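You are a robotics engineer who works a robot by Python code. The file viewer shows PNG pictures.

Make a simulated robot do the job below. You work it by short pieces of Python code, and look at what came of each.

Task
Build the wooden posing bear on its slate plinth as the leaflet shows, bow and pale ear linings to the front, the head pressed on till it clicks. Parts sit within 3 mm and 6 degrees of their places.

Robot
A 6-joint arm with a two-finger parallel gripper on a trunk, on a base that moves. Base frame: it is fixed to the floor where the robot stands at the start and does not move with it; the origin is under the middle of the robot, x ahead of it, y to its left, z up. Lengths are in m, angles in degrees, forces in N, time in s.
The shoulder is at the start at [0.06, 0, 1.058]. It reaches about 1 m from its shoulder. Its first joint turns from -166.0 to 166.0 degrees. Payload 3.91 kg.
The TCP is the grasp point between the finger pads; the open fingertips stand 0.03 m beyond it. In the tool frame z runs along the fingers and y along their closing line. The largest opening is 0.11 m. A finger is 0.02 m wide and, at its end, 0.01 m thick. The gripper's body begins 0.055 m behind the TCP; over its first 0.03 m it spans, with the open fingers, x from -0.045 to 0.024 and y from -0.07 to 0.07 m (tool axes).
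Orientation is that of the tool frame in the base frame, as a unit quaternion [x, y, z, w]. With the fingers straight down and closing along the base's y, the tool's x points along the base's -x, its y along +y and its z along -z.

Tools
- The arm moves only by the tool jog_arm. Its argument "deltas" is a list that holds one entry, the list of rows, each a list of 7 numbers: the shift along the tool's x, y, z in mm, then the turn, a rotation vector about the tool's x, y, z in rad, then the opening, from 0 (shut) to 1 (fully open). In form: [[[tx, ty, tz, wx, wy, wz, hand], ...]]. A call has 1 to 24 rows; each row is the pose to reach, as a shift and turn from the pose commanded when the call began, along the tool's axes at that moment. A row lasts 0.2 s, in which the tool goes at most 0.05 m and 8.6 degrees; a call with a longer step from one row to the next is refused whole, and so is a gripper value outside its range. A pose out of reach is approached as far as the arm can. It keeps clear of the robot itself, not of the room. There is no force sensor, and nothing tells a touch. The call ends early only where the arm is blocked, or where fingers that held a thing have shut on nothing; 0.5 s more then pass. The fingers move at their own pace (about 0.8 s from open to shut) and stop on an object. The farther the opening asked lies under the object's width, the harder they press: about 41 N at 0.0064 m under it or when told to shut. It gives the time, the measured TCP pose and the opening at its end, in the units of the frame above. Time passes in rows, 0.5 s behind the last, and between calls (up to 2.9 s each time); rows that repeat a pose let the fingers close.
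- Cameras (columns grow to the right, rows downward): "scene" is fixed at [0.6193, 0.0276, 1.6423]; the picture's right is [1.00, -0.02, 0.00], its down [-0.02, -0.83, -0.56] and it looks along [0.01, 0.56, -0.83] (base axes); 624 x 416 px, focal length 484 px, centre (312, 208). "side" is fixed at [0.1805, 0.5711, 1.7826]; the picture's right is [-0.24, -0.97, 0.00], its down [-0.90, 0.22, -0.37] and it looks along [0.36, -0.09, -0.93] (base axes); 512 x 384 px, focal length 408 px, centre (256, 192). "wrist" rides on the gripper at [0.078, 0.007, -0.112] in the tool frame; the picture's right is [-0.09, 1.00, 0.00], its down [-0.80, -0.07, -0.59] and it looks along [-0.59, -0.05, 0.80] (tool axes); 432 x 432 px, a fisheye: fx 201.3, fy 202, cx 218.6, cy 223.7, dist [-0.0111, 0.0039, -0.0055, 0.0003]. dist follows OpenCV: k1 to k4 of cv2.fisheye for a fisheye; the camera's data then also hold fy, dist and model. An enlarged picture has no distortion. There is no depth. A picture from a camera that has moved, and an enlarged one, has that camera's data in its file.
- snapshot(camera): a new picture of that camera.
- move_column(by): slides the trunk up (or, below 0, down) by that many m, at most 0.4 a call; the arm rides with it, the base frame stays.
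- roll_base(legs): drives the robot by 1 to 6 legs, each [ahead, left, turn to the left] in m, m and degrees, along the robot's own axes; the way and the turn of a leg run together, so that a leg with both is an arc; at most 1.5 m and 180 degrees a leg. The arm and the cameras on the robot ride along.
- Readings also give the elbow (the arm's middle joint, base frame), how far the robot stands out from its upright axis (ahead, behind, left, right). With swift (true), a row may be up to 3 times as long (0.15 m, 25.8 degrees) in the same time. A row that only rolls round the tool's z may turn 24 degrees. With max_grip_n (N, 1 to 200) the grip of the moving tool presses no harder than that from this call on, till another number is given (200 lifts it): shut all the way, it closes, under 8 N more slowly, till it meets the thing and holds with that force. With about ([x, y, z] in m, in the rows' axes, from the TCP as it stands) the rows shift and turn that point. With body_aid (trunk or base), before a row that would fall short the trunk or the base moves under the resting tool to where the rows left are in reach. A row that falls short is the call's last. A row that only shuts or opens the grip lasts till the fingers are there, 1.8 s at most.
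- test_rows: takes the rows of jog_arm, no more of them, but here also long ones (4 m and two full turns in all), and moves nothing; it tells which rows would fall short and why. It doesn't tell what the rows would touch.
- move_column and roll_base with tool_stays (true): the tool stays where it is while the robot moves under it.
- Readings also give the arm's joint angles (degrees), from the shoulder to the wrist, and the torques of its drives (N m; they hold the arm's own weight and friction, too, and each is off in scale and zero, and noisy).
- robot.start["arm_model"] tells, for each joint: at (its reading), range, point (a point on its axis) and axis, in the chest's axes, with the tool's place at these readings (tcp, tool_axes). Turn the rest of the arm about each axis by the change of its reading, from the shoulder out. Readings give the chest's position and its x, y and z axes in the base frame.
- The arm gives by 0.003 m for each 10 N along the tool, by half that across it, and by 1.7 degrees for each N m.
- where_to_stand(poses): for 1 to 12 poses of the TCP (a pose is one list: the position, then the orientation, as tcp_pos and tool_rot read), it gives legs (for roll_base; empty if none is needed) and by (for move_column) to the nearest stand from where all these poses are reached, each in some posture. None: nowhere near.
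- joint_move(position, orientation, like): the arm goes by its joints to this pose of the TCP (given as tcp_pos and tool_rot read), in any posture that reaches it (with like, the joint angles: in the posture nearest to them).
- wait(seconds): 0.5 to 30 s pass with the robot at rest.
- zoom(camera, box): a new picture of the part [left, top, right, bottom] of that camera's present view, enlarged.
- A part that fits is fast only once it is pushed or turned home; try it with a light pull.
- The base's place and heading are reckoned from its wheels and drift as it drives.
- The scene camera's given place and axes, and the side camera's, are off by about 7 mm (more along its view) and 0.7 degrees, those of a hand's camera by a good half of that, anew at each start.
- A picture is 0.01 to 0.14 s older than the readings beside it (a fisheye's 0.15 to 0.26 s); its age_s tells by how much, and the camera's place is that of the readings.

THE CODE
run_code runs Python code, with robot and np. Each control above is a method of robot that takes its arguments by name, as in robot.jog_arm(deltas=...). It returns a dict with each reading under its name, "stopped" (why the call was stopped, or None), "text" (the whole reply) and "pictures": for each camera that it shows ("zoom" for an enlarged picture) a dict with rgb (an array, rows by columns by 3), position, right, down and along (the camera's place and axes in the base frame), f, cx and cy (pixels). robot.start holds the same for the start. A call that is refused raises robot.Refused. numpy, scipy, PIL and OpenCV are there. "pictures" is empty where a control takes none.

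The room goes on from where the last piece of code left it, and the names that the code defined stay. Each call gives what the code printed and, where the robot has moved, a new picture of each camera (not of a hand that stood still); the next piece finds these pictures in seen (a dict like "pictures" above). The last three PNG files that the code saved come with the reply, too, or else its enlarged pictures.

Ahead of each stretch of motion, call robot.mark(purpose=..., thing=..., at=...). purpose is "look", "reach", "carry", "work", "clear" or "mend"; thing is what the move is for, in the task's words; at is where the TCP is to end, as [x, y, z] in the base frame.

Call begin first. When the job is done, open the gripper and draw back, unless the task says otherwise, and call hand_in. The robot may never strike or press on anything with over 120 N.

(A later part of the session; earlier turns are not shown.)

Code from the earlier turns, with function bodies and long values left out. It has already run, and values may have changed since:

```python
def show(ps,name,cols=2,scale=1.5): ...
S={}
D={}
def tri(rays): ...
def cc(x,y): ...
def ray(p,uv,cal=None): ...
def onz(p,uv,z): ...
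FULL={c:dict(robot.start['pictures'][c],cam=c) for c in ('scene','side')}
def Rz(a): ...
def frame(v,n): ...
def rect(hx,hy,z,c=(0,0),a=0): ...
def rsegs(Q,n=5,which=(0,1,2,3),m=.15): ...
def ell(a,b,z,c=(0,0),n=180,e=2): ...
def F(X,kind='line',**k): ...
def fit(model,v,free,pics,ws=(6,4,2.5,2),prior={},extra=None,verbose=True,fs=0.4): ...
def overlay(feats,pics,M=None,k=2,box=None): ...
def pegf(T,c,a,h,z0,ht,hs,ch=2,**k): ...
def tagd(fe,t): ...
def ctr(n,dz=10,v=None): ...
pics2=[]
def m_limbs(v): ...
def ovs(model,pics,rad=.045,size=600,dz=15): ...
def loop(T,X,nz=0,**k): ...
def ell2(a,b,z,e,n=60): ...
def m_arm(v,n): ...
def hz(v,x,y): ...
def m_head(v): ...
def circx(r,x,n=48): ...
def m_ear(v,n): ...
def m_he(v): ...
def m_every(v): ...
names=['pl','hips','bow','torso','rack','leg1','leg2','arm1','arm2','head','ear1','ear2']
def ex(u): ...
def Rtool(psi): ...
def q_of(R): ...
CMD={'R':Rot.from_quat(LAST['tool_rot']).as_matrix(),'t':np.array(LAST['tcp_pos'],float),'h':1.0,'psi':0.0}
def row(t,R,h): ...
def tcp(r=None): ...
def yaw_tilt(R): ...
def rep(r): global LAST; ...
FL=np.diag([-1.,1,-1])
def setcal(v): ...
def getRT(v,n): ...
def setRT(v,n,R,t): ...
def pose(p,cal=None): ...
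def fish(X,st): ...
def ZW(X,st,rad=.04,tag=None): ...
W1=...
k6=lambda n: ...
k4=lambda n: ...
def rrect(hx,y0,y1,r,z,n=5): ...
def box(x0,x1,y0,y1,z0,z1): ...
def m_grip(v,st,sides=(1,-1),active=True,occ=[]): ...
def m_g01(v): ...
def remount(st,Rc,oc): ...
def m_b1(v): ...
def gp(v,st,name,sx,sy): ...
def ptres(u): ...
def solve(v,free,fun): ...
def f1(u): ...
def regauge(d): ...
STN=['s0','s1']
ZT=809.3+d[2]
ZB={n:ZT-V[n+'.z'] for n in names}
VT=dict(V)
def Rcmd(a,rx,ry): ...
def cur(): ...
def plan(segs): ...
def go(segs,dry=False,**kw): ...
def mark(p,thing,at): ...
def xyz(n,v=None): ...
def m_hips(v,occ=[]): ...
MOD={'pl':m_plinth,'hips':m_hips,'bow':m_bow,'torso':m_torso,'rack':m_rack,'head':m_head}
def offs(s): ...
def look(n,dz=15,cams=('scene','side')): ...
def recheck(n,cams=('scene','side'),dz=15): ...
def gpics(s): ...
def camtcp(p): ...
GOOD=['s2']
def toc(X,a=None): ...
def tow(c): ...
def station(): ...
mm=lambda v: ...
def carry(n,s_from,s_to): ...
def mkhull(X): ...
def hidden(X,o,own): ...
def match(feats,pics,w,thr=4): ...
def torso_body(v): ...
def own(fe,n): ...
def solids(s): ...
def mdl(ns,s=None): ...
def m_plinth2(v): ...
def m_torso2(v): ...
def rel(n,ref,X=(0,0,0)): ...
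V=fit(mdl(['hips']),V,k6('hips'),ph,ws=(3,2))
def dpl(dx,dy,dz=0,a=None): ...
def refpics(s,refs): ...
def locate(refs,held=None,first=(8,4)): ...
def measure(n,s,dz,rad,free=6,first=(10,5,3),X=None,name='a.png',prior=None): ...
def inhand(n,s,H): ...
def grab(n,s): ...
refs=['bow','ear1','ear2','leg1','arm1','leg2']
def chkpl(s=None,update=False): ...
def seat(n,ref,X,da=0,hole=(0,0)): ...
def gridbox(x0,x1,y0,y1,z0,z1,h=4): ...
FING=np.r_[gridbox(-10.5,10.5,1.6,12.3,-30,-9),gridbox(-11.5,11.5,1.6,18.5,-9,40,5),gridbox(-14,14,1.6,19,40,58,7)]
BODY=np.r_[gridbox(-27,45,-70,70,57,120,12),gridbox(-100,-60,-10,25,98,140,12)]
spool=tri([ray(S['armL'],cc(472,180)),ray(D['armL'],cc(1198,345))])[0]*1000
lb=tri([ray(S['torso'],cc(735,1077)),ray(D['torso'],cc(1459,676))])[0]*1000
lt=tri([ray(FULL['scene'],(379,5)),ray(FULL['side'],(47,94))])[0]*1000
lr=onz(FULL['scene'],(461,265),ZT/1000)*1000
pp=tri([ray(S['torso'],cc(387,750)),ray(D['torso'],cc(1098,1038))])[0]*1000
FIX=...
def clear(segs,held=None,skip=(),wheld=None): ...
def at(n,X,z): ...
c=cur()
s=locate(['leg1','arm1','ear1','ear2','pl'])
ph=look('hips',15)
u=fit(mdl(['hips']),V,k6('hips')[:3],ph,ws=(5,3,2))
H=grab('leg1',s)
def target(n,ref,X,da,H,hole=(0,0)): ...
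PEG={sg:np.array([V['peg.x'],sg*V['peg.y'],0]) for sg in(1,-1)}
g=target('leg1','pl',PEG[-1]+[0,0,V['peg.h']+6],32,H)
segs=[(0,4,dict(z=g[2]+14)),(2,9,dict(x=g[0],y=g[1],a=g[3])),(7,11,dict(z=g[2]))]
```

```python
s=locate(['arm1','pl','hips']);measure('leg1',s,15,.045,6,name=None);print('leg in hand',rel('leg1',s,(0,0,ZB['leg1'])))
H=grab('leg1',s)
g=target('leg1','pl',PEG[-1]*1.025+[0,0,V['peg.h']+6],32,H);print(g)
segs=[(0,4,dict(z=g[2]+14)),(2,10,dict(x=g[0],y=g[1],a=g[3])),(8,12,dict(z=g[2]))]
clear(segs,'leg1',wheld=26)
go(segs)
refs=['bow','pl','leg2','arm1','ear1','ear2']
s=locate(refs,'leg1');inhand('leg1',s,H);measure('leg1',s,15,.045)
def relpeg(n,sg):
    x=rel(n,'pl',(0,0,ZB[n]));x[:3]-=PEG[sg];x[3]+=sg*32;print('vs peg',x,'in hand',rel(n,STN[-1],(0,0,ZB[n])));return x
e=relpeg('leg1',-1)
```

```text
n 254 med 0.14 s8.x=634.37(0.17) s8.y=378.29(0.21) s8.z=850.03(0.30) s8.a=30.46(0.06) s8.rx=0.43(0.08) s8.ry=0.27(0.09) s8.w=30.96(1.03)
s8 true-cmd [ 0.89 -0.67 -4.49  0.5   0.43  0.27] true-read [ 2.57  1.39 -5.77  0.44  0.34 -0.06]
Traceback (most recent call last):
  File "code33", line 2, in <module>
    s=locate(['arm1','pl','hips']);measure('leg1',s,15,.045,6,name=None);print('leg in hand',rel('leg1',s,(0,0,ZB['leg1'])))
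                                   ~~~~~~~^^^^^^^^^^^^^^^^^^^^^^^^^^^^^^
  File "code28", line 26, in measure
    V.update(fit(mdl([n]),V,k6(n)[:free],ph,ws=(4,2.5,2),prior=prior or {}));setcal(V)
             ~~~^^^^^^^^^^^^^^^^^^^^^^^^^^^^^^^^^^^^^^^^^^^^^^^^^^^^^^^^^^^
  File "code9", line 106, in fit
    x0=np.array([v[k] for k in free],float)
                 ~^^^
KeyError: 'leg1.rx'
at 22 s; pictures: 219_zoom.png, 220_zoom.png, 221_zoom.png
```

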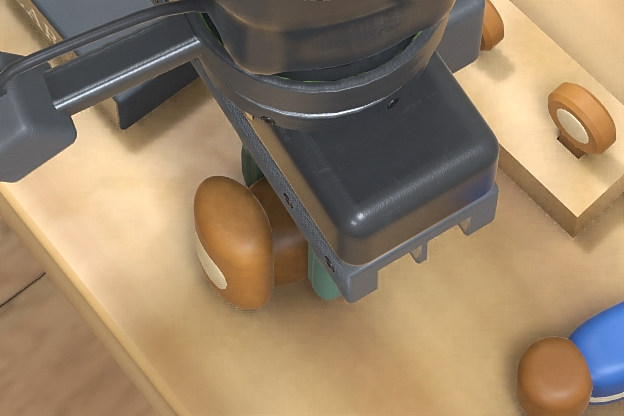

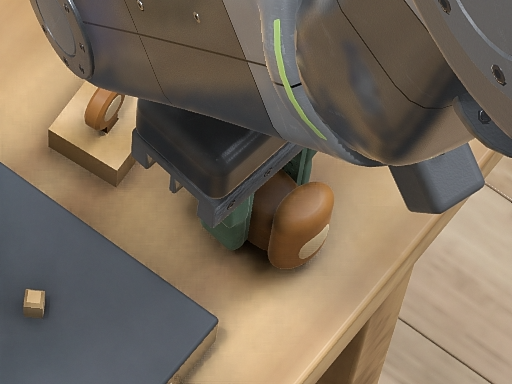

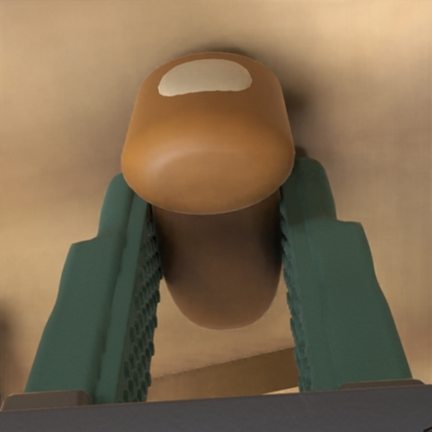

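```python
for n in names:
    for k in('rx','ry'): V.setdefault(n+'.'+k,0.);VT.setdefault(n+'.'+k,0.)
def m_plinth(v):
    T=frame(v,'pl');fe=pegf(T,(0,0),0,v['post.h'],0,v['post.t'],v['post.s'])
    for s in (1,-1): fe+=pegf(T,(v['peg.x'],s*v['peg.y']),-s*v['peg.a'],v['peg.h'],0,v['peg.t'],v['peg.s'])
    Q=rect(v['pl.hx'],v['pl.hy'],-0.4,(v['pl.c'],0))
    for X,N in zip(rsegs(Q,36,m=.04),([0,-1,0],[1,0,0],[0,1,0],[-1,0,0])):
        N=np.tile(np.array(N,float),(36,1));fe.append(F(T(X),occ=['peg'],N=(T(N)-T(0*N))*1000,nt=.25))
    return fe
MOD['pl']=m_plinth
_refpics=refpics
def refpics(s,refs):
    out=_refpics(s,refs)
    if 'pl' in refs:
        for X in([-20,70,0],[-20,-70,0]):
            X=frame(V,'pl')(X);uv,d=fish(X,s)
            if np.linalg.norm(uv[0]-[218.6,223.7])<170 and uv[0,1]<260: out.append(ZW(X,s,.05,'pl'))
    return out
def locate(refs,held=None,first=(8,4)):
    sp=STN[-1];s=station()
    if held: inhand(held,s,H)
    solids(s);W=refpics(s,refs);GP=gpics(s)
    pr_={s+'.rx':(CMD['rx'],.1),s+'.ry':(CMD['ry'],.1),s+'.w':(V[s+'.w']-(.5 if held else -.3),.2)}
    V.update(fit(mdl(refs,s),V,k6(s)[:3],W+GP,ws=first,fs=1.5,verbose=False))
    V.update(fit(mdl(refs,s),V,k6(s)+[s+'.w'],W+GP,ws=(3,2),prior=pr_));setcal(V);offs(s)
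    if held: inhand(held,s,H)
    locate.pics=W+GP
    return s
for k in k6('leg1'): V[k]=VT[k]
for a,b in zip(k6('s8'),k6('s7')): V[a]=V[b]
H=grab('leg1','s7');H[1][1]=0;H=(np.eye(3),H[1])
g=target('leg1','pl',PEG[-1]*1.025+[0,0,V['peg.h']+6],32,H);print(g)
segs=[(0,4,dict(z=g[2]+14)),(2,10,dict(x=g[0],y=g[1],a=g[3])),(8,12,dict(z=g[2]))]
clear(segs,'leg1',wheld=26)
go(segs)
refs=['bow','pl','leg2','arm1','ear1','ear2']
s=locate(refs,'leg1');measure('leg1',s,15,.045)
def relpeg(n,sg):
    x=rel(n,'pl',(0,0,ZB[n]));x[:3]-=PEG[sg];x[3]+=sg*32;print('vs peg',x,'in hand',rel(n,STN[-1],(0,0,ZB[n])));return x
e=relpeg('leg1',-1)
```

```text
[599.4282 482.796  896.2376  69.2501   0.       0.    ]
clearances {('hand', 'table'): (7.5, 0.0), ('held', 'table'): (1.8, 0.0), ('held', 'hips'): (2.9, 12.0), ('hand', 'pl'): (12.2, 12.0), ('held', 'pl'): (12.7, 12.0)}
rows 12 max step 20.9 7.5
t 24.5 stopped None tcp [598.3 481.3 897.4] yaw,tilt [69.06  0.29  0.22] err [-1.1 -1.5  1.2] w 0.0267 
  q [-29.2, 45.9, 0.0, 89.3, 0.2, 44.9, -40.1] tau [-0.76, -27.32, 0.95, -7.09, -0.76, -0.25, 0.17] chest [0.0768, 0.2985, 1.0588]
n 706 med 0.16 s9.x=599.11(0.03) s9.y=482.76(0.02) s9.z=893.94(0.02) s9.a=69.24(0.01) s9.rx=0.34(0.02) s9.ry=0.15(0.03) s9.w=25.97(0.05)
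s9 true-cmd [-0.32 -0.04 -2.3  -0.01  0.34  0.15] true-read [ 0.81  1.46 -3.46  0.18  0.05 -0.07]
n 98 med 0.35 leg1.x=598.91(0.06) leg1.y=482.85(0.07) leg1.z=859.21(0.10) leg1.a=68.24(0.10) leg1.rx=1.36(0.15) leg1.ry=1.81(0.19)
vs peg [-1.8309 -1.1395 18.15   -1.01    1.36    1.81  ] in hand [  0.06   0.04 -36.6   -1.01   1.02   1.66]
at 25 s; pictures: scene, wrist, side, a.png
```

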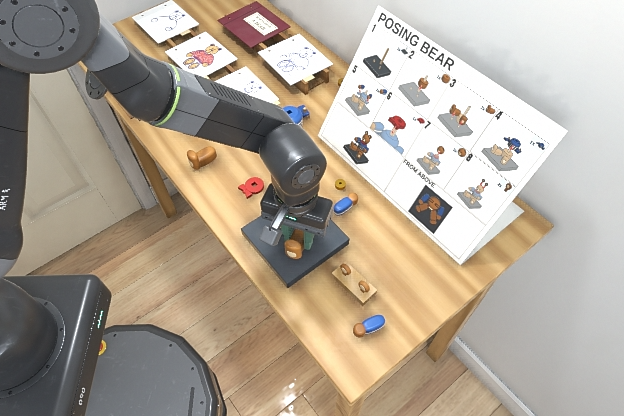

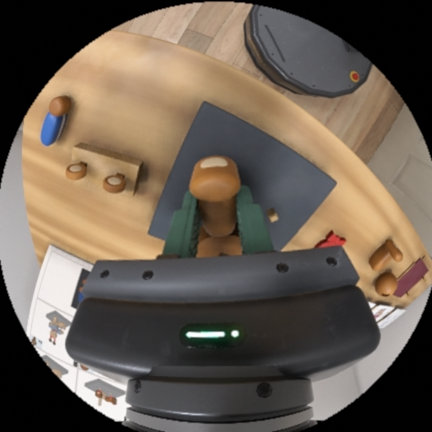

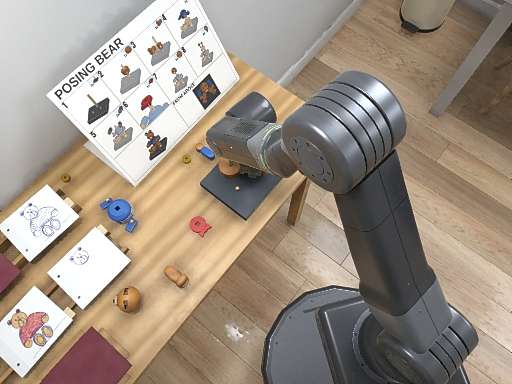

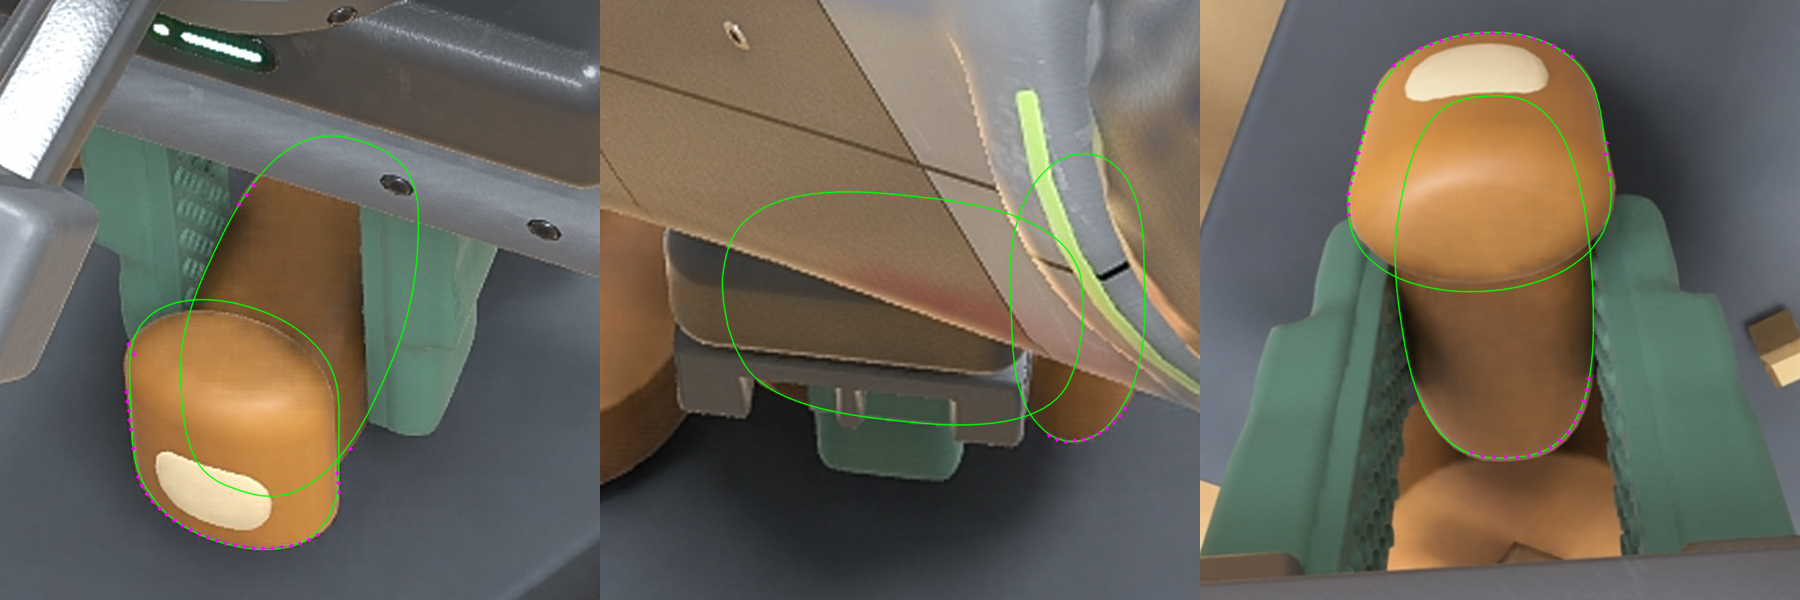

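```python
P9=measure.pics
def blob2(v,k,cx,z0):
    a,b,e,h,zc,p,q=[v[k+'.'+x] for x in('ra','rb','e','h','zc','p','q')]
    base=ell(a,b,0,n=72,e=e);out=[]
    for t in np.linspace(0,np.pi/2,14):
        out.append(base*max(np.cos(t),0)**(2/q)+[cx,0,zc+(h-zc)*np.sin(t)**(2/p)])
    for t in np.linspace(.08,1,10)*np.pi/2*.86:
        out.append(base*max(np.cos(t),0)**(2/v[k+'.q2'])+[cx,0,max(z0,zc-(zc-v[k+'.h2'])*np.sin(t)**(2/v[k+'.p2']))])
    return np.concatenate(out)
def m_leg(v,n):
    T=frame(v,n);X=blob2(v,'ft',v['ft.x'],-1.9)
    return [F(T(blob2(v,'th',0,-1.9)),'sil',col='brown',name=n+'th',occ=[n+'ft']),F(T(X),'sil',col='brown',name=n+'ft',occ=[n+'j'],greenok=True),
            F(T(box(-24,-16,-11,11,-1.9,24)),'hid',name=n+'j')]
V.update({'ft.zc':20.5,'ft.p':4.5,'ft.q':3.3,'ft.h':44,'ft.p2':4.5,'ft.q2':3.3,'ft.h2':-3,'th.zc':11,'th.p':5,'th.p2':5,'th.q2':3.3,'th.h2':-5})
lk=[k for k in V if k.split('.')[0] in('th','ft') and not k.endswith('pb')]
prl={k:(V[k],1 if k.split('.')[1][0] in 'pqe' else 3) for k in lk}
for k,k2 in zip(k6('legT'),k6('leg1')): V[k]=VT[k2]
old=[dict(p,tag='legT' if p['tag']=='leg1' else 'leg2') for p in pics2+W1 if p['tag'] in('leg1','leg2')]
for p in P9: p['tag']='leg1'
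def ml(v): return tagd(m_leg(v,'legT'),'legT')+tagd(m_leg(v,'leg2'),'leg2')+tagd(own(m_leg(v,'leg1'),'leg1'),'leg1')
inhand('leg1',s,H)
fr=[n+'.'+x for n in('legT','leg2') for x in 'xya']+lk
V=fit(ml,V,fr,old,ws=(4,2,1.5),prior=prl)
V=fit(ml,V,fr+k6('leg1'),old+P9,ws=(5,3,2),prior=prl)
e=relpeg('leg1',-1)
show(overlay(m_leg(V,'leg1'),P9,match(own(m_leg(V,'leg1'),'leg1'),P9,2),box=(ctr('leg1',15),.045,600)),'a.png',3,1)
```

```text
n 608 med 0.16 legT.x=633.61(0.08) legT.y=377.38(0.05) legT.a=29.94(0.05) leg2.x=393.78(0.07) leg2.y=723.80(0.06) leg2.a=39.50(0.06) th.ra=26.91(0.10) th.rb=14.18(0.03) th.e=2.58(0.02) th.h=24.66(0.32) th.zc=9.47(1.03) th.p=7.22(0.67) th.q=3.88(0.54) ft.ra=9.76(0.04) ft.rb=15.75(0.04) ft.e=2.02(0.02) ft.h=42.05(0.37) ft.zc=20.12(1.56) ft.p=7.68(0.71) ft.q=4.32(0.62) ft.x=-26.43(0.09) ft.p2=7.49(0.77) ft.q2=4.41(0.68) ft.h2=-0.36(0.39) th.p2=7.14(0.83) th.q2=4.53(0.76) th.h2=-2.08(0.31)
n 770 med 0.19 legT.x=633.55(0.08) legT.y=377.35(0.05) legT.a=29.93(0.05) leg2.x=393.72(0.07) leg2.y=723.75(0.06) leg2.a=39.54(0.06) th.ra=26.99(0.10) th.rb=14.18(0.03) th.e=2.58(0.02) th.h=24.80(0.30) th.zc=8.95(0.99) th.p=7.48(0.65) th.q=3.65(0.42) ft.ra=9.78(0.03) ft.rb=15.84(0.03) ft.e=2.00(0.01) ft.h=42.44(0.31) ft.zc=20.99(1.55) ft.p=7.02(0.64) ft.q=3.98(0.45) ft.x=-26.37(0.09) ft.p2=7.20(0.69) ft.q2=4.41(0.58) ft.h2=-0.83(0.38) th.p2=7.26(0.84) th.q2=3.72(0.62) th.h2=-2.21(0.36) leg1.x=599.04(0.06) leg1.y=482.60(0.10) leg1.z=859.24(0.09) leg1.a=68.46(0.10) leg1.rx=0.24(0.13) leg1.ry=0.60(0.08)
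vs peg [-1.8309 -1.4395 18.18   -0.79    0.24    0.6   ] in hand [ -0.09  -0.21 -36.57  -0.78  -0.1    0.45]
at 25 s; pictures: a.png
```

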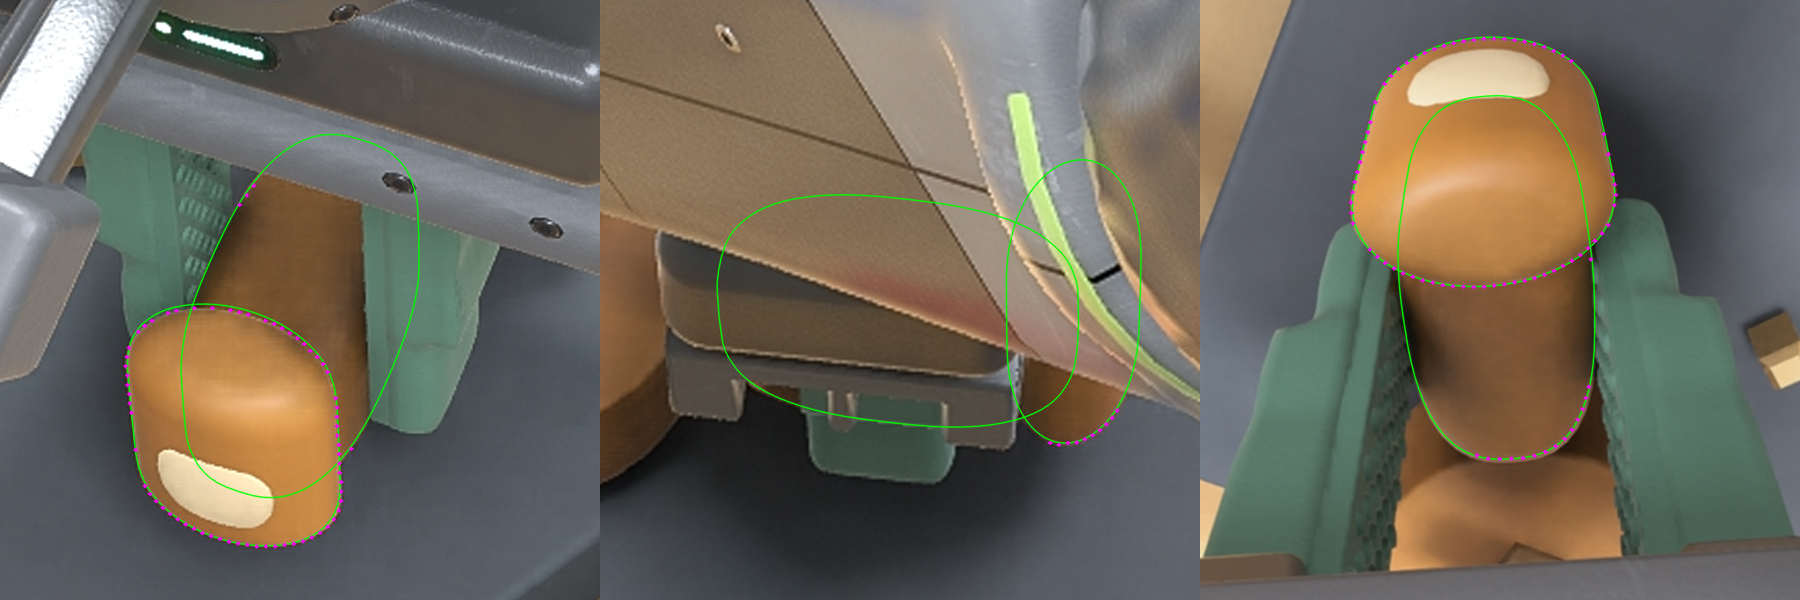

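```python
GOOD.append(s);H=grab('leg1',s)
c=cur();d=dpl(1.95,.2,-11,69.25)
go([(0,2,dict(x=c[0]+d[0],y=c[1]+d[1],a=c[3]+.6)),(0,5,dict(z=c[2]+d[2]))])
s=locate(refs,'leg1');measure('leg1',s,15,.045);e=relpeg('leg1',-1)
```

```text
rows 5 max step 3.4 0.3
t 25.9 stopped None tcp [598.  482.8 884.3] yaw,tilt [69.54  0.22  0.12] err [-1.9 -1.9 -1.1] w 0.0267 
  q [-29.3, 47.2, 0.0, 89.3, 0.2, 43.7, -40.6] tau [0.16, -26.26, 1.04, -6.67, -0.75, 0.07, 0.14] chest [0.0768, 0.2986, 1.0588]
n 669 med 0.15 s10.x=599.50(0.03) s10.y=484.34(0.02) s10.z=881.87(0.02) s10.a=69.70(0.01) s10.rx=0.29(0.02) s10.ry=0.06(0.03) s10.w=26.11(0.05)
s10 true-cmd [-0.42 -0.33 -3.52 -0.15  0.29  0.06] true-read [ 1.5   1.54 -2.43  0.15  0.06 -0.06]
n 150 med 0.31 leg1.x=599.75(0.05) leg1.y=484.34(0.04) leg1.z=847.65(0.08) leg1.a=68.56(0.08) leg1.rx=0.33(0.13) leg1.ry=-0.06(0.05)
vs peg [-0.2009 -0.4595  6.59   -0.69    0.33   -0.06  ] in hand [  0.13  -0.4  -36.09  -1.13   0.04  -0.12]
at 26 s; pictures: scene, wrist, side, a.png
```

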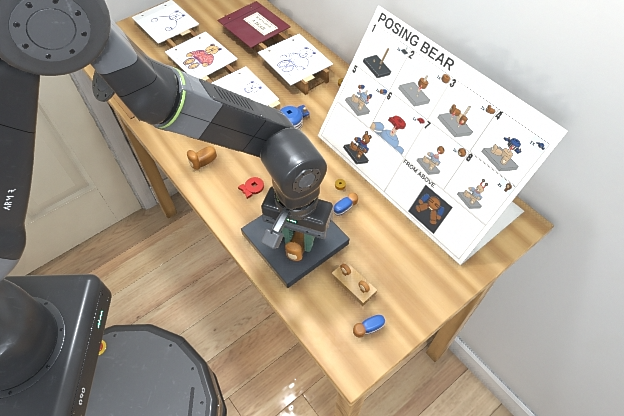

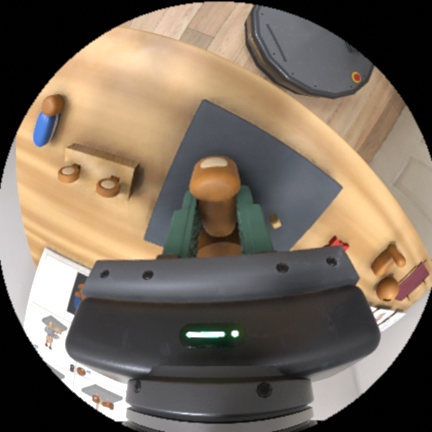

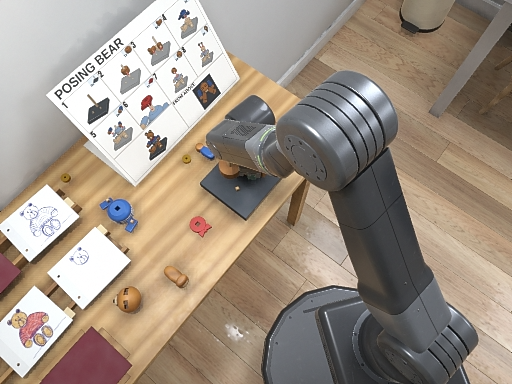

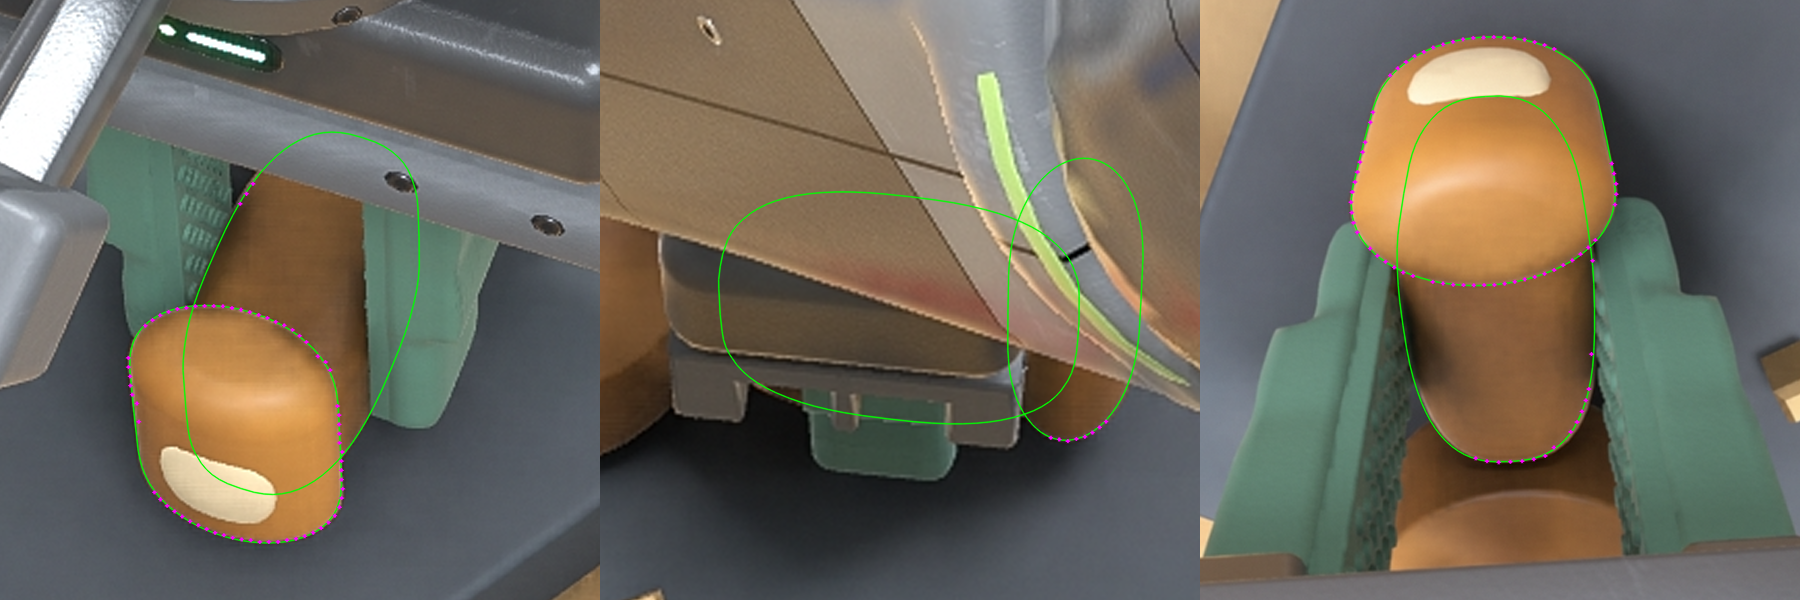

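```python
GOOD.append(s);H=grab('leg1',s)
c=cur();d=dpl(.1,.25,-7)
go([(0,3,dict(x=c[0]+d[0],y=c[1]+d[1],z=c[2]+d[2],a=c[3]+.4))])
s=locate(refs,'leg1');measure('leg1',s,15,.045,name=None);e=relpeg('leg1',-1)
assert abs(e[2])<1.5
seat('leg1','pl',PEG[-1],32)
g=at('leg2',(0,0,0),ZT+36);c=cur()
mark('clear','first leg',c)
go([(0,1,dict(w=42))])
segs=[(0,4,dict(z=c[2]+55)),(2,14,dict(x=g[0],y=g[1],a=V['leg2.a'])),(11,17,dict(z=g[2]))]
clear(segs)
```

```text
rows 3 max step 3.5 0.2
t 26.8 stopped None tcp [598.2 482.6 881.5] yaw,tilt [70.05  0.35 -0.1 ] err [-1.7 -2.3  3. ] w 0.0267 
  q [-29.2, 47.8, 0.0, 89.3, 0.4, 42.9, -41.2] tau [1.2, -25.83, 0.98, -5.91, -0.85, 0.44, 0.13] chest [0.0768, 0.2988, 1.0588]
n 650 med 0.16 s11.x=599.75(0.03) s11.y=484.24(0.02) s11.z=876.34(0.02) s11.a=70.19(0.01) s11.rx=0.31(0.02) s11.ry=0.00(0.03) s11.w=25.99(0.05)
s11 true-cmd [-0.1  -0.68 -2.14 -0.06  0.31  0.  ] true-read [ 1.55  1.64 -5.16  0.14 -0.04  0.1 ]
n 143 med 0.34 leg1.x=599.98(0.05) leg1.y=484.28(0.04) leg1.z=842.19(0.08) leg1.a=69.08(0.09) leg1.rx=0.32(0.14) leg1.ry=-0.18(0.05)
vs peg [-0.0509 -0.6495  1.13   -0.17    0.32   -0.18  ] in hand [  0.12  -0.38 -36.02  -1.11   0.02  -0.18]
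rows 1 max step 0.0 0.0
t 27.6 stopped None tcp [599.3 482.3 878.9] yaw,tilt [70.05  0.32  0.06] err [-0.6 -2.6  0.4] w 0.0418 
  q [-29.2, 48.0, 0.0, 89.3, 0.4, 42.9, -41.2] tau [-0.9, -28.15, 0.73, -7.54, -0.71, -0.25, 0.23] chest [0.0768, 0.2985, 1.0588]
clearances {('hand', 'plinth'): (6.2, 0.0), ('hand', 'pl'): (5.5, 1.0), ('hand', 'leg1'): (8.3, 0.0), ('hand', 'leg2'): (8.5, 17.0), ('hand', 'table'): (6.0, 17.0)}
at 28 s; pictures: scene, wrist, side, 257_zoom.png, 258_zoom.png, 259_zoom.png
```

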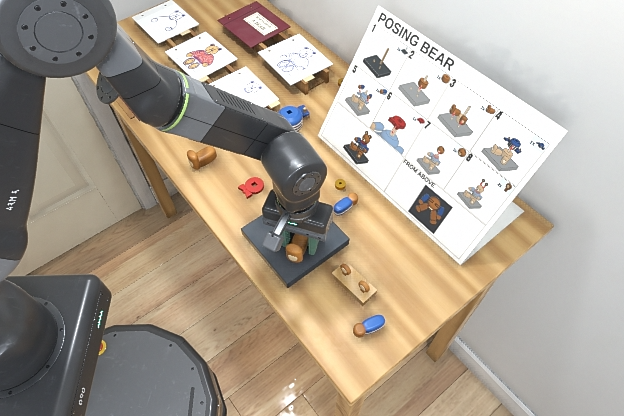

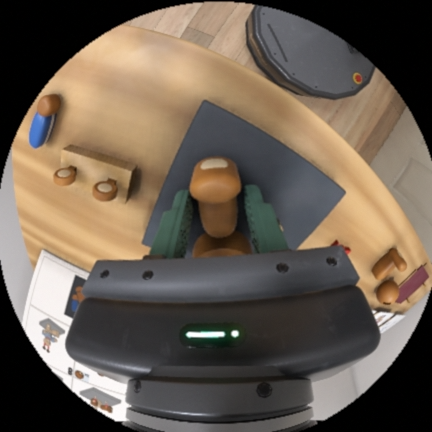

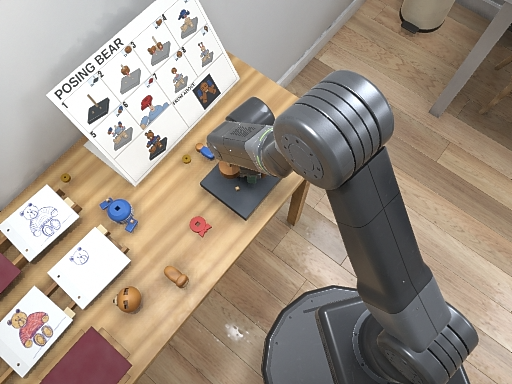

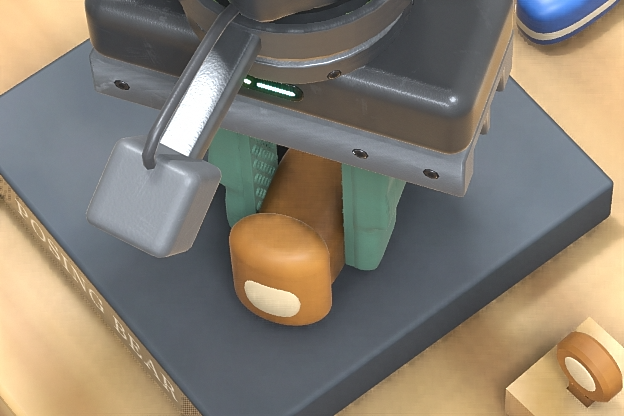

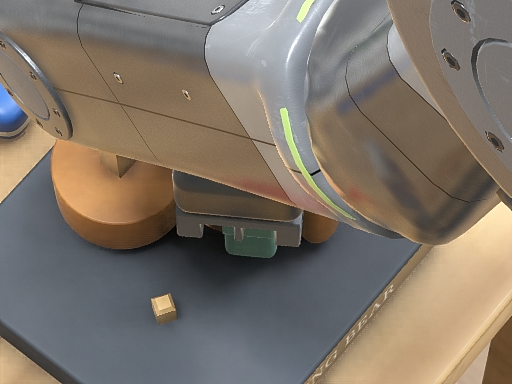

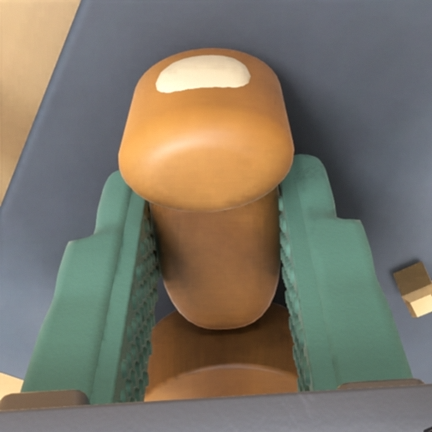

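```python
ZT-=1.0
for n in ZB: ZB[n]-=1.0
seat('hips','pl',(0,0,0));seat('leg1','pl',PEG[-1],32)
recheck('leg2')
g=at('leg2',(0,0,0),ZT+37)
mark('reach','second leg',g)
go([(0,4,dict(z=c[2]+58)),(2,14,dict(x=g[0],y=g[1],a=V['leg2.a'])),(11,17,dict(z=g[2]))])
s=locate(['leg2','head','bow','pl'],first=(14,8,4))
print('leg in hand',rel('leg2',s,(0,0,ZB['leg2'])))
def verify(n,dz=15,rad=.045,free=6,name=None,extra=[]):
    ph=look(n,dz)+extra;u=fit(mdl([n]),V,k6(n)[:3],ph,ws=(6,3),verbose=False);u=fit(mdl([n]),u,k6(n)[:free],ph,ws=(3,2),verbose=False)
    print(n,'vs seat',np.round([u[k]-V[k] for k in k6(n)],2),'n',sum(len(m[2]) for m in fit.M));setcal(V)
    if name: show(overlay(MOD[n](u),ph,fit.M,box=(ctr(n,dz),rad,600)),name,3,1)
    return u
chkpl();verify('hips',free=3);verify('leg1',name='a.png')
show(overlay(m_leg(V,'leg2')+m_grip(V,s),[locate.pics[0]]+locate.pics[-2:],None,1),'b.png',3,1)
```

```text
leg2 n 229 [-0.01 -0.04  0.   -0.1 ]
rows 17 max step 40.2 4.0
t 31.6 stopped None tcp [395.8 719.5 854.3] yaw,tilt [39.77  0.05  0.47] err [-1.3 -1.   0.5] w 0.0418 
  q [-65.8, 50.5, 0.0, 90.0, 0.2, 39.7, 25.9] tau [-0.17, -27.77, 0.94, -6.7, -0.52, -0.07, 0.19] chest [0.0766, 0.2993, 1.058]
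n 395 med 0.33 s12.x=394.10(0.02) s12.y=723.59(0.02) s12.z=850.08(0.03) s12.a=39.87(0.01) s12.rx=-0.01(0.01) s12.ry=0.19(0.02) s12.w=41.97(0.05)
s12 true-cmd [-2.97  3.06 -3.68  0.33 -0.01  0.19] true-read [-1.7   4.09 -4.22  0.1  -0.05 -0.28]
leg in hand [ -0.07   0.37 -36.17  -0.33   0.01  -0.19]
plinth moved [ 0.   -0.04  0.   -0.02] n 528
hips vs seat [-0.03 -0.54 -0.75  0.    0.    0.  ] n 95
leg1 vs seat [ 0.2  -0.36 -0.59  0.34  0.13 -0.15] n 195
at 32 s; pictures: scene, wrist, side, a.png, b.png
```

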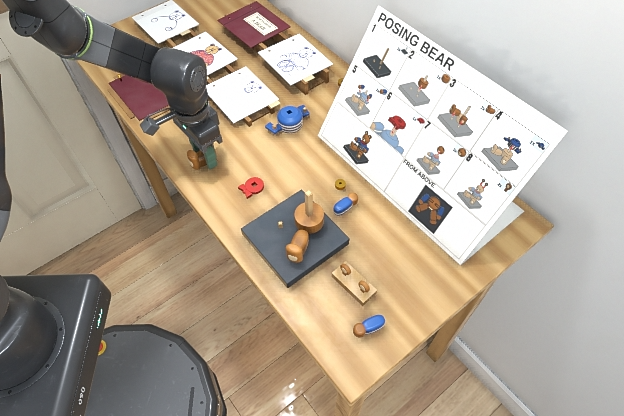

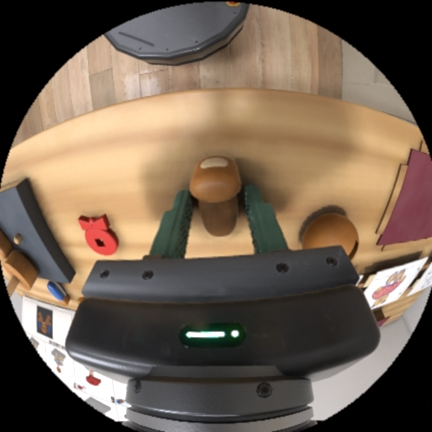

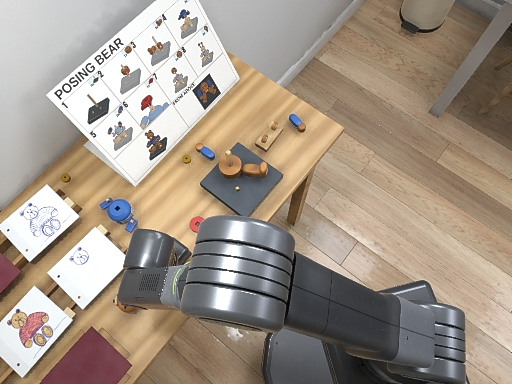

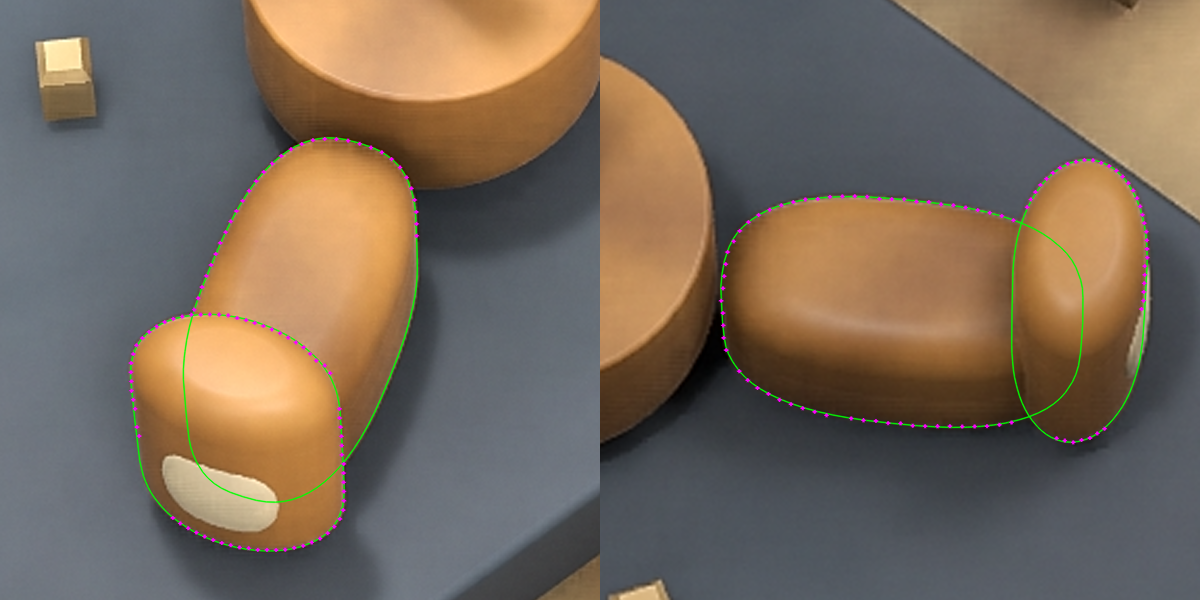

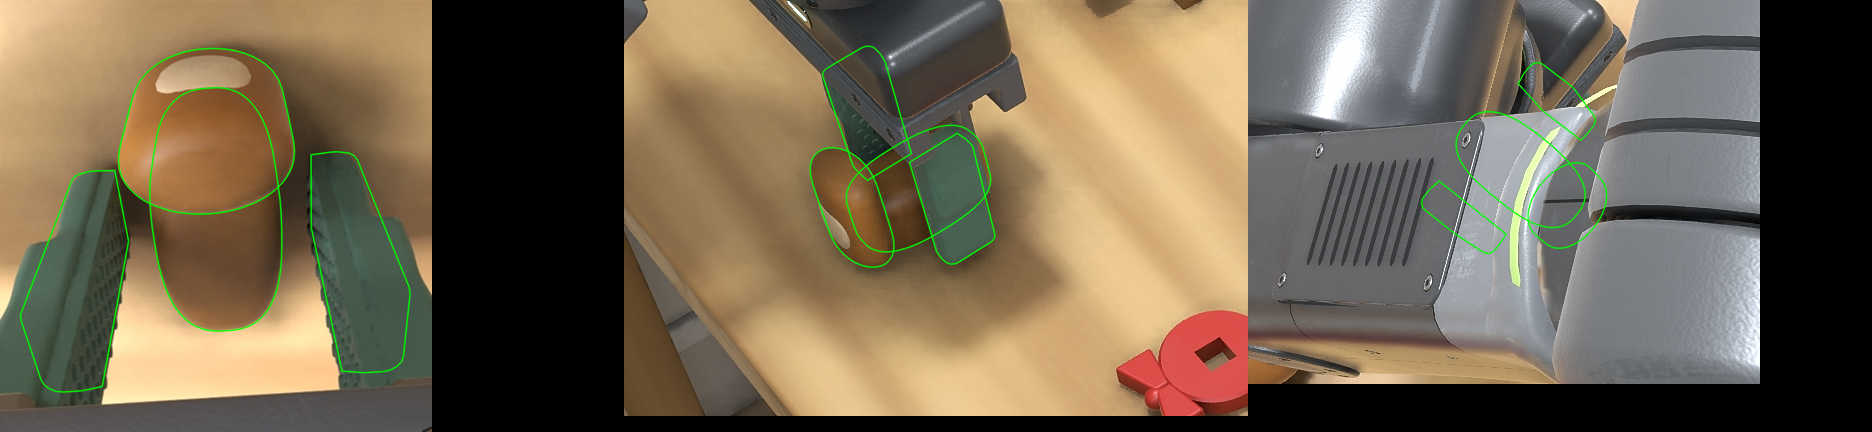

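```python
ZT+=.65
for n in ZB: ZB[n]+=.65
seat('hips','pl',(0,0,0));seat('leg1','pl',PEG[-1],32)
GOOD.append(s);H=grab('leg2',s);H[1][1]=0;H=(np.eye(3),H[1])
g=target('leg2','pl',PEG[1]*1.02+[0,0,V['peg.h']+6],-32,H);print(g)
segs=[(0,4,dict(z=g[2]+20)),(1,12,dict(x=g[0],y=g[1],a=g[3])),(10,14,dict(z=g[2]))]
clear(segs,'leg2',wheld=26)
go([(0,1,dict(w=0))],max_grip_n=25)
mark('carry','second leg onto its peg',g-[0,0,18,0,0,0])
go(segs)
refs=['bow','pl','leg1','arm1','ear1','ear2','head']
s=locate(refs,'leg2');measure('leg2',s,15,.045);e=relpeg('leg2',1)
```

```text
[563.196  532.0376 895.1213   5.2501   0.       0.    ]
clearances {('hand', 'table'): (5.2, 0.0), ('held', 'table'): (-0.0, 0.0), ('held', 'hips'): (2.7, 14.0), ('held', 'pl'): (6.4, 14.0), ('hand', 'pl'): (10.2, 14.0), ('hand', 'leg1'): (14.2, 14.0)}
rows 1 max step 0.0 0.0
t 32.8 stopped None tcp [395.  718.  855.4] yaw,tilt [39.88 -0.15 -0.07] err [-2.1 -2.5  1.6] w 0.0269 
  q [-65.9, 50.3, 0.0, 90.4, -0.2, 39.1, 26.3] tau [0.13, -26.17, 1.11, -6.2, -0.44, 0.04, 0.08] chest [0.0763, 0.2992, 1.0581]
rows 14 max step 35.8 4.9
t 35.9 stopped None tcp [561.1 529.6 895.4] yaw,tilt [ 5.39 -0.23  0.01] err [-2.1 -2.4  0.3] w 0.0269 
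  q [-36.5, 44.9, 0.0, 91.7, -0.3, 43.4, 31.2] tau [0.03, -25.7, 0.5, -7.23, -0.59, -0.29, 0.1] chest [0.0779, 0.2982, 1.0577]
n 370 med 0.33 s13.x=562.34(0.06) s13.y=532.47(0.04) s13.z=892.66(0.03) s13.a=5.52(0.02) s13.rx=-0.01(0.03) s13.ry=-0.09(0.07) s13.w=26.27(0.04)
s13 true-cmd [-0.86  0.43 -2.46  0.27 -0.01 -0.09] true-read [ 1.24  2.87 -2.74  0.14  0.22 -0.1 ]
n 125 med 0.28 leg2.x=562.78(0.03) leg2.y=532.54(0.05) leg2.z=858.77(0.05) leg2.a=4.22(0.09) leg2.rx=0.52(0.13) leg2.ry=-0.75(0.05)
vs peg [-0.4109  0.1895 17.3    -1.03    0.52   -0.75  ] in hand [  0.42   0.06 -36.18  -1.3    0.53  -0.66]
at 36 s; pictures: scene, wrist, side, a.png
```

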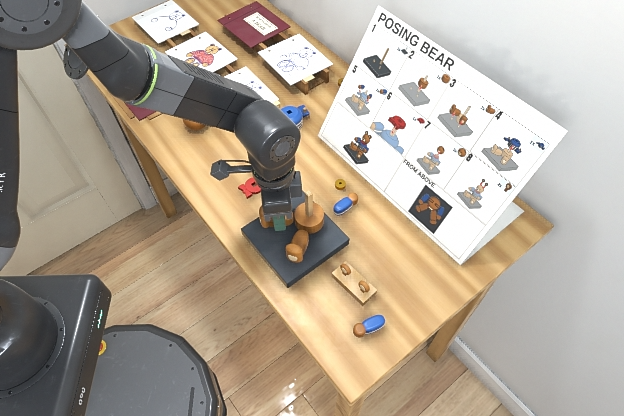

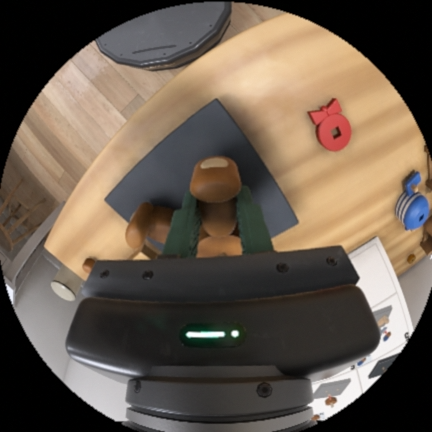

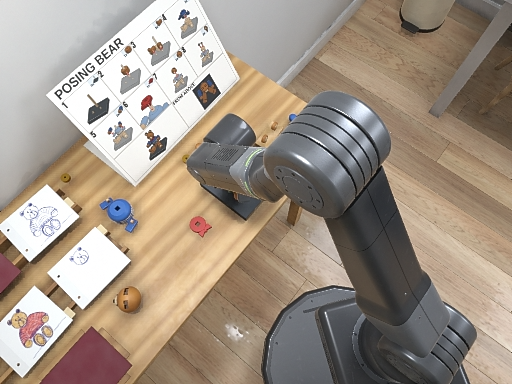

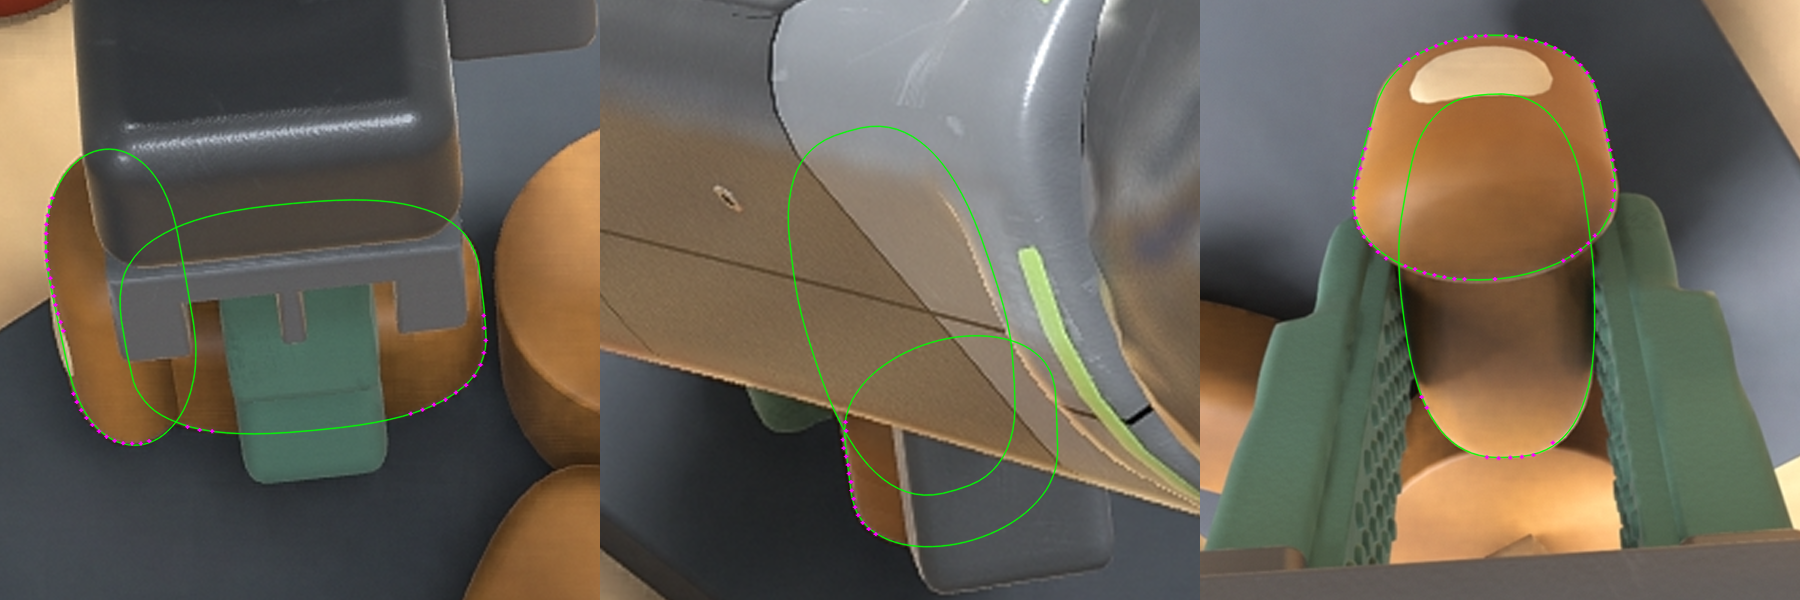

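```python
GOOD.append(s);H=grab('leg2',s)
c=cur();d=dpl(.4,-.2,-17.7)
go([(0,2,dict(x=c[0]+d[0],y=c[1]+d[1],a=c[3]+.8)),(0,7,dict(z=c[2]+d[2]))])
s=locate(refs,'leg2');measure('leg2',s,15,.045);e=relpeg('leg2',1)
assert abs(e[2])<1.5
seat('leg2','pl',PEG[1],-32)
c=cur();mark('clear','second leg',c)
go([(0,1,dict(w=40))])
recheck('torso')
g=at('torso',(0,0,0),ZT+42)
segs=[(0,4,dict(z=c[2]+62)),(2,14,dict(x=g[0],y=g[1],a=V['torso.a']+90)),(5,9,dict(w=68)),(11,17,dict(z=g[2]))]
clear(segs)
```

```text
rows 7 max step 3.9 0.4
t 37.5 stopped None tcp [562.1 531.3 879.5] yaw,tilt [ 5.84 -0.22  0.13] err [-1.5 -0.8  1.8] w 0.0269 
  q [-36.4, 46.9, 0.0, 91.8, -0.2, 41.4, 30.6] tau [0.0, -23.92, 0.91, -6.51, -0.49, 0.03, 0.16] chest [0.0778, 0.2981, 1.0578]
n 364 med 0.33 s14.x=562.73(0.05) s14.y=532.70(0.04) s14.z=874.88(0.05) s14.a=6.03(0.02) s14.rx=-0.09(0.03) s14.ry=-0.10(0.07) s14.w=26.13(0.04)
s14 true-cmd [-0.9   0.58 -2.79 -0.02 -0.09 -0.1 ] true-read [ 0.63  1.4  -4.62  0.19  0.13 -0.23]
n 124 med 0.28 leg2.x=563.16(0.04) leg2.y=532.69(0.06) leg2.z=841.05(0.05) leg2.a=4.85(0.09) leg2.rx=0.26(0.16) leg2.ry=-0.69(0.05)
vs peg [-0.0209  0.0795 -0.42   -0.4     0.26   -0.69  ] in hand [  0.38   0.02 -36.11  -1.18   0.35  -0.59]
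rows 1 max step 0.0 0.0
t 38.3 stopped None tcp [561.3 531.2 877.9] yaw,tilt [ 5.84 -0.34  0.13] err [-2.3 -0.9  0.2] w 0.0399 
  q [-36.4, 47.2, 0.0, 91.8, -0.2, 41.2, 30.6] tau [-0.44, -27.23, 0.63, -6.61, -0.7, -0.23, 0.2] chest [0.0779, 0.2982, 1.0577]
torso n 223 [0.01 0.01 0.   0.01]
clearances {('hand', 'plinth'): (5.9, 0.0), ('hand', 'pl'): (5.0, 1.0), ('hand', 'leg1'): (10.9, 0.0), ('hand', 'leg2'): (7.4, 0.25), ('hand', 'torso'): (7.0, 17.0), ('hand', 'paper'): (6.4, 17.0), ('hand', 'table'): (11.7, 17.0)}
at 38 s; pictures: scene, wrist, side, a.png
```

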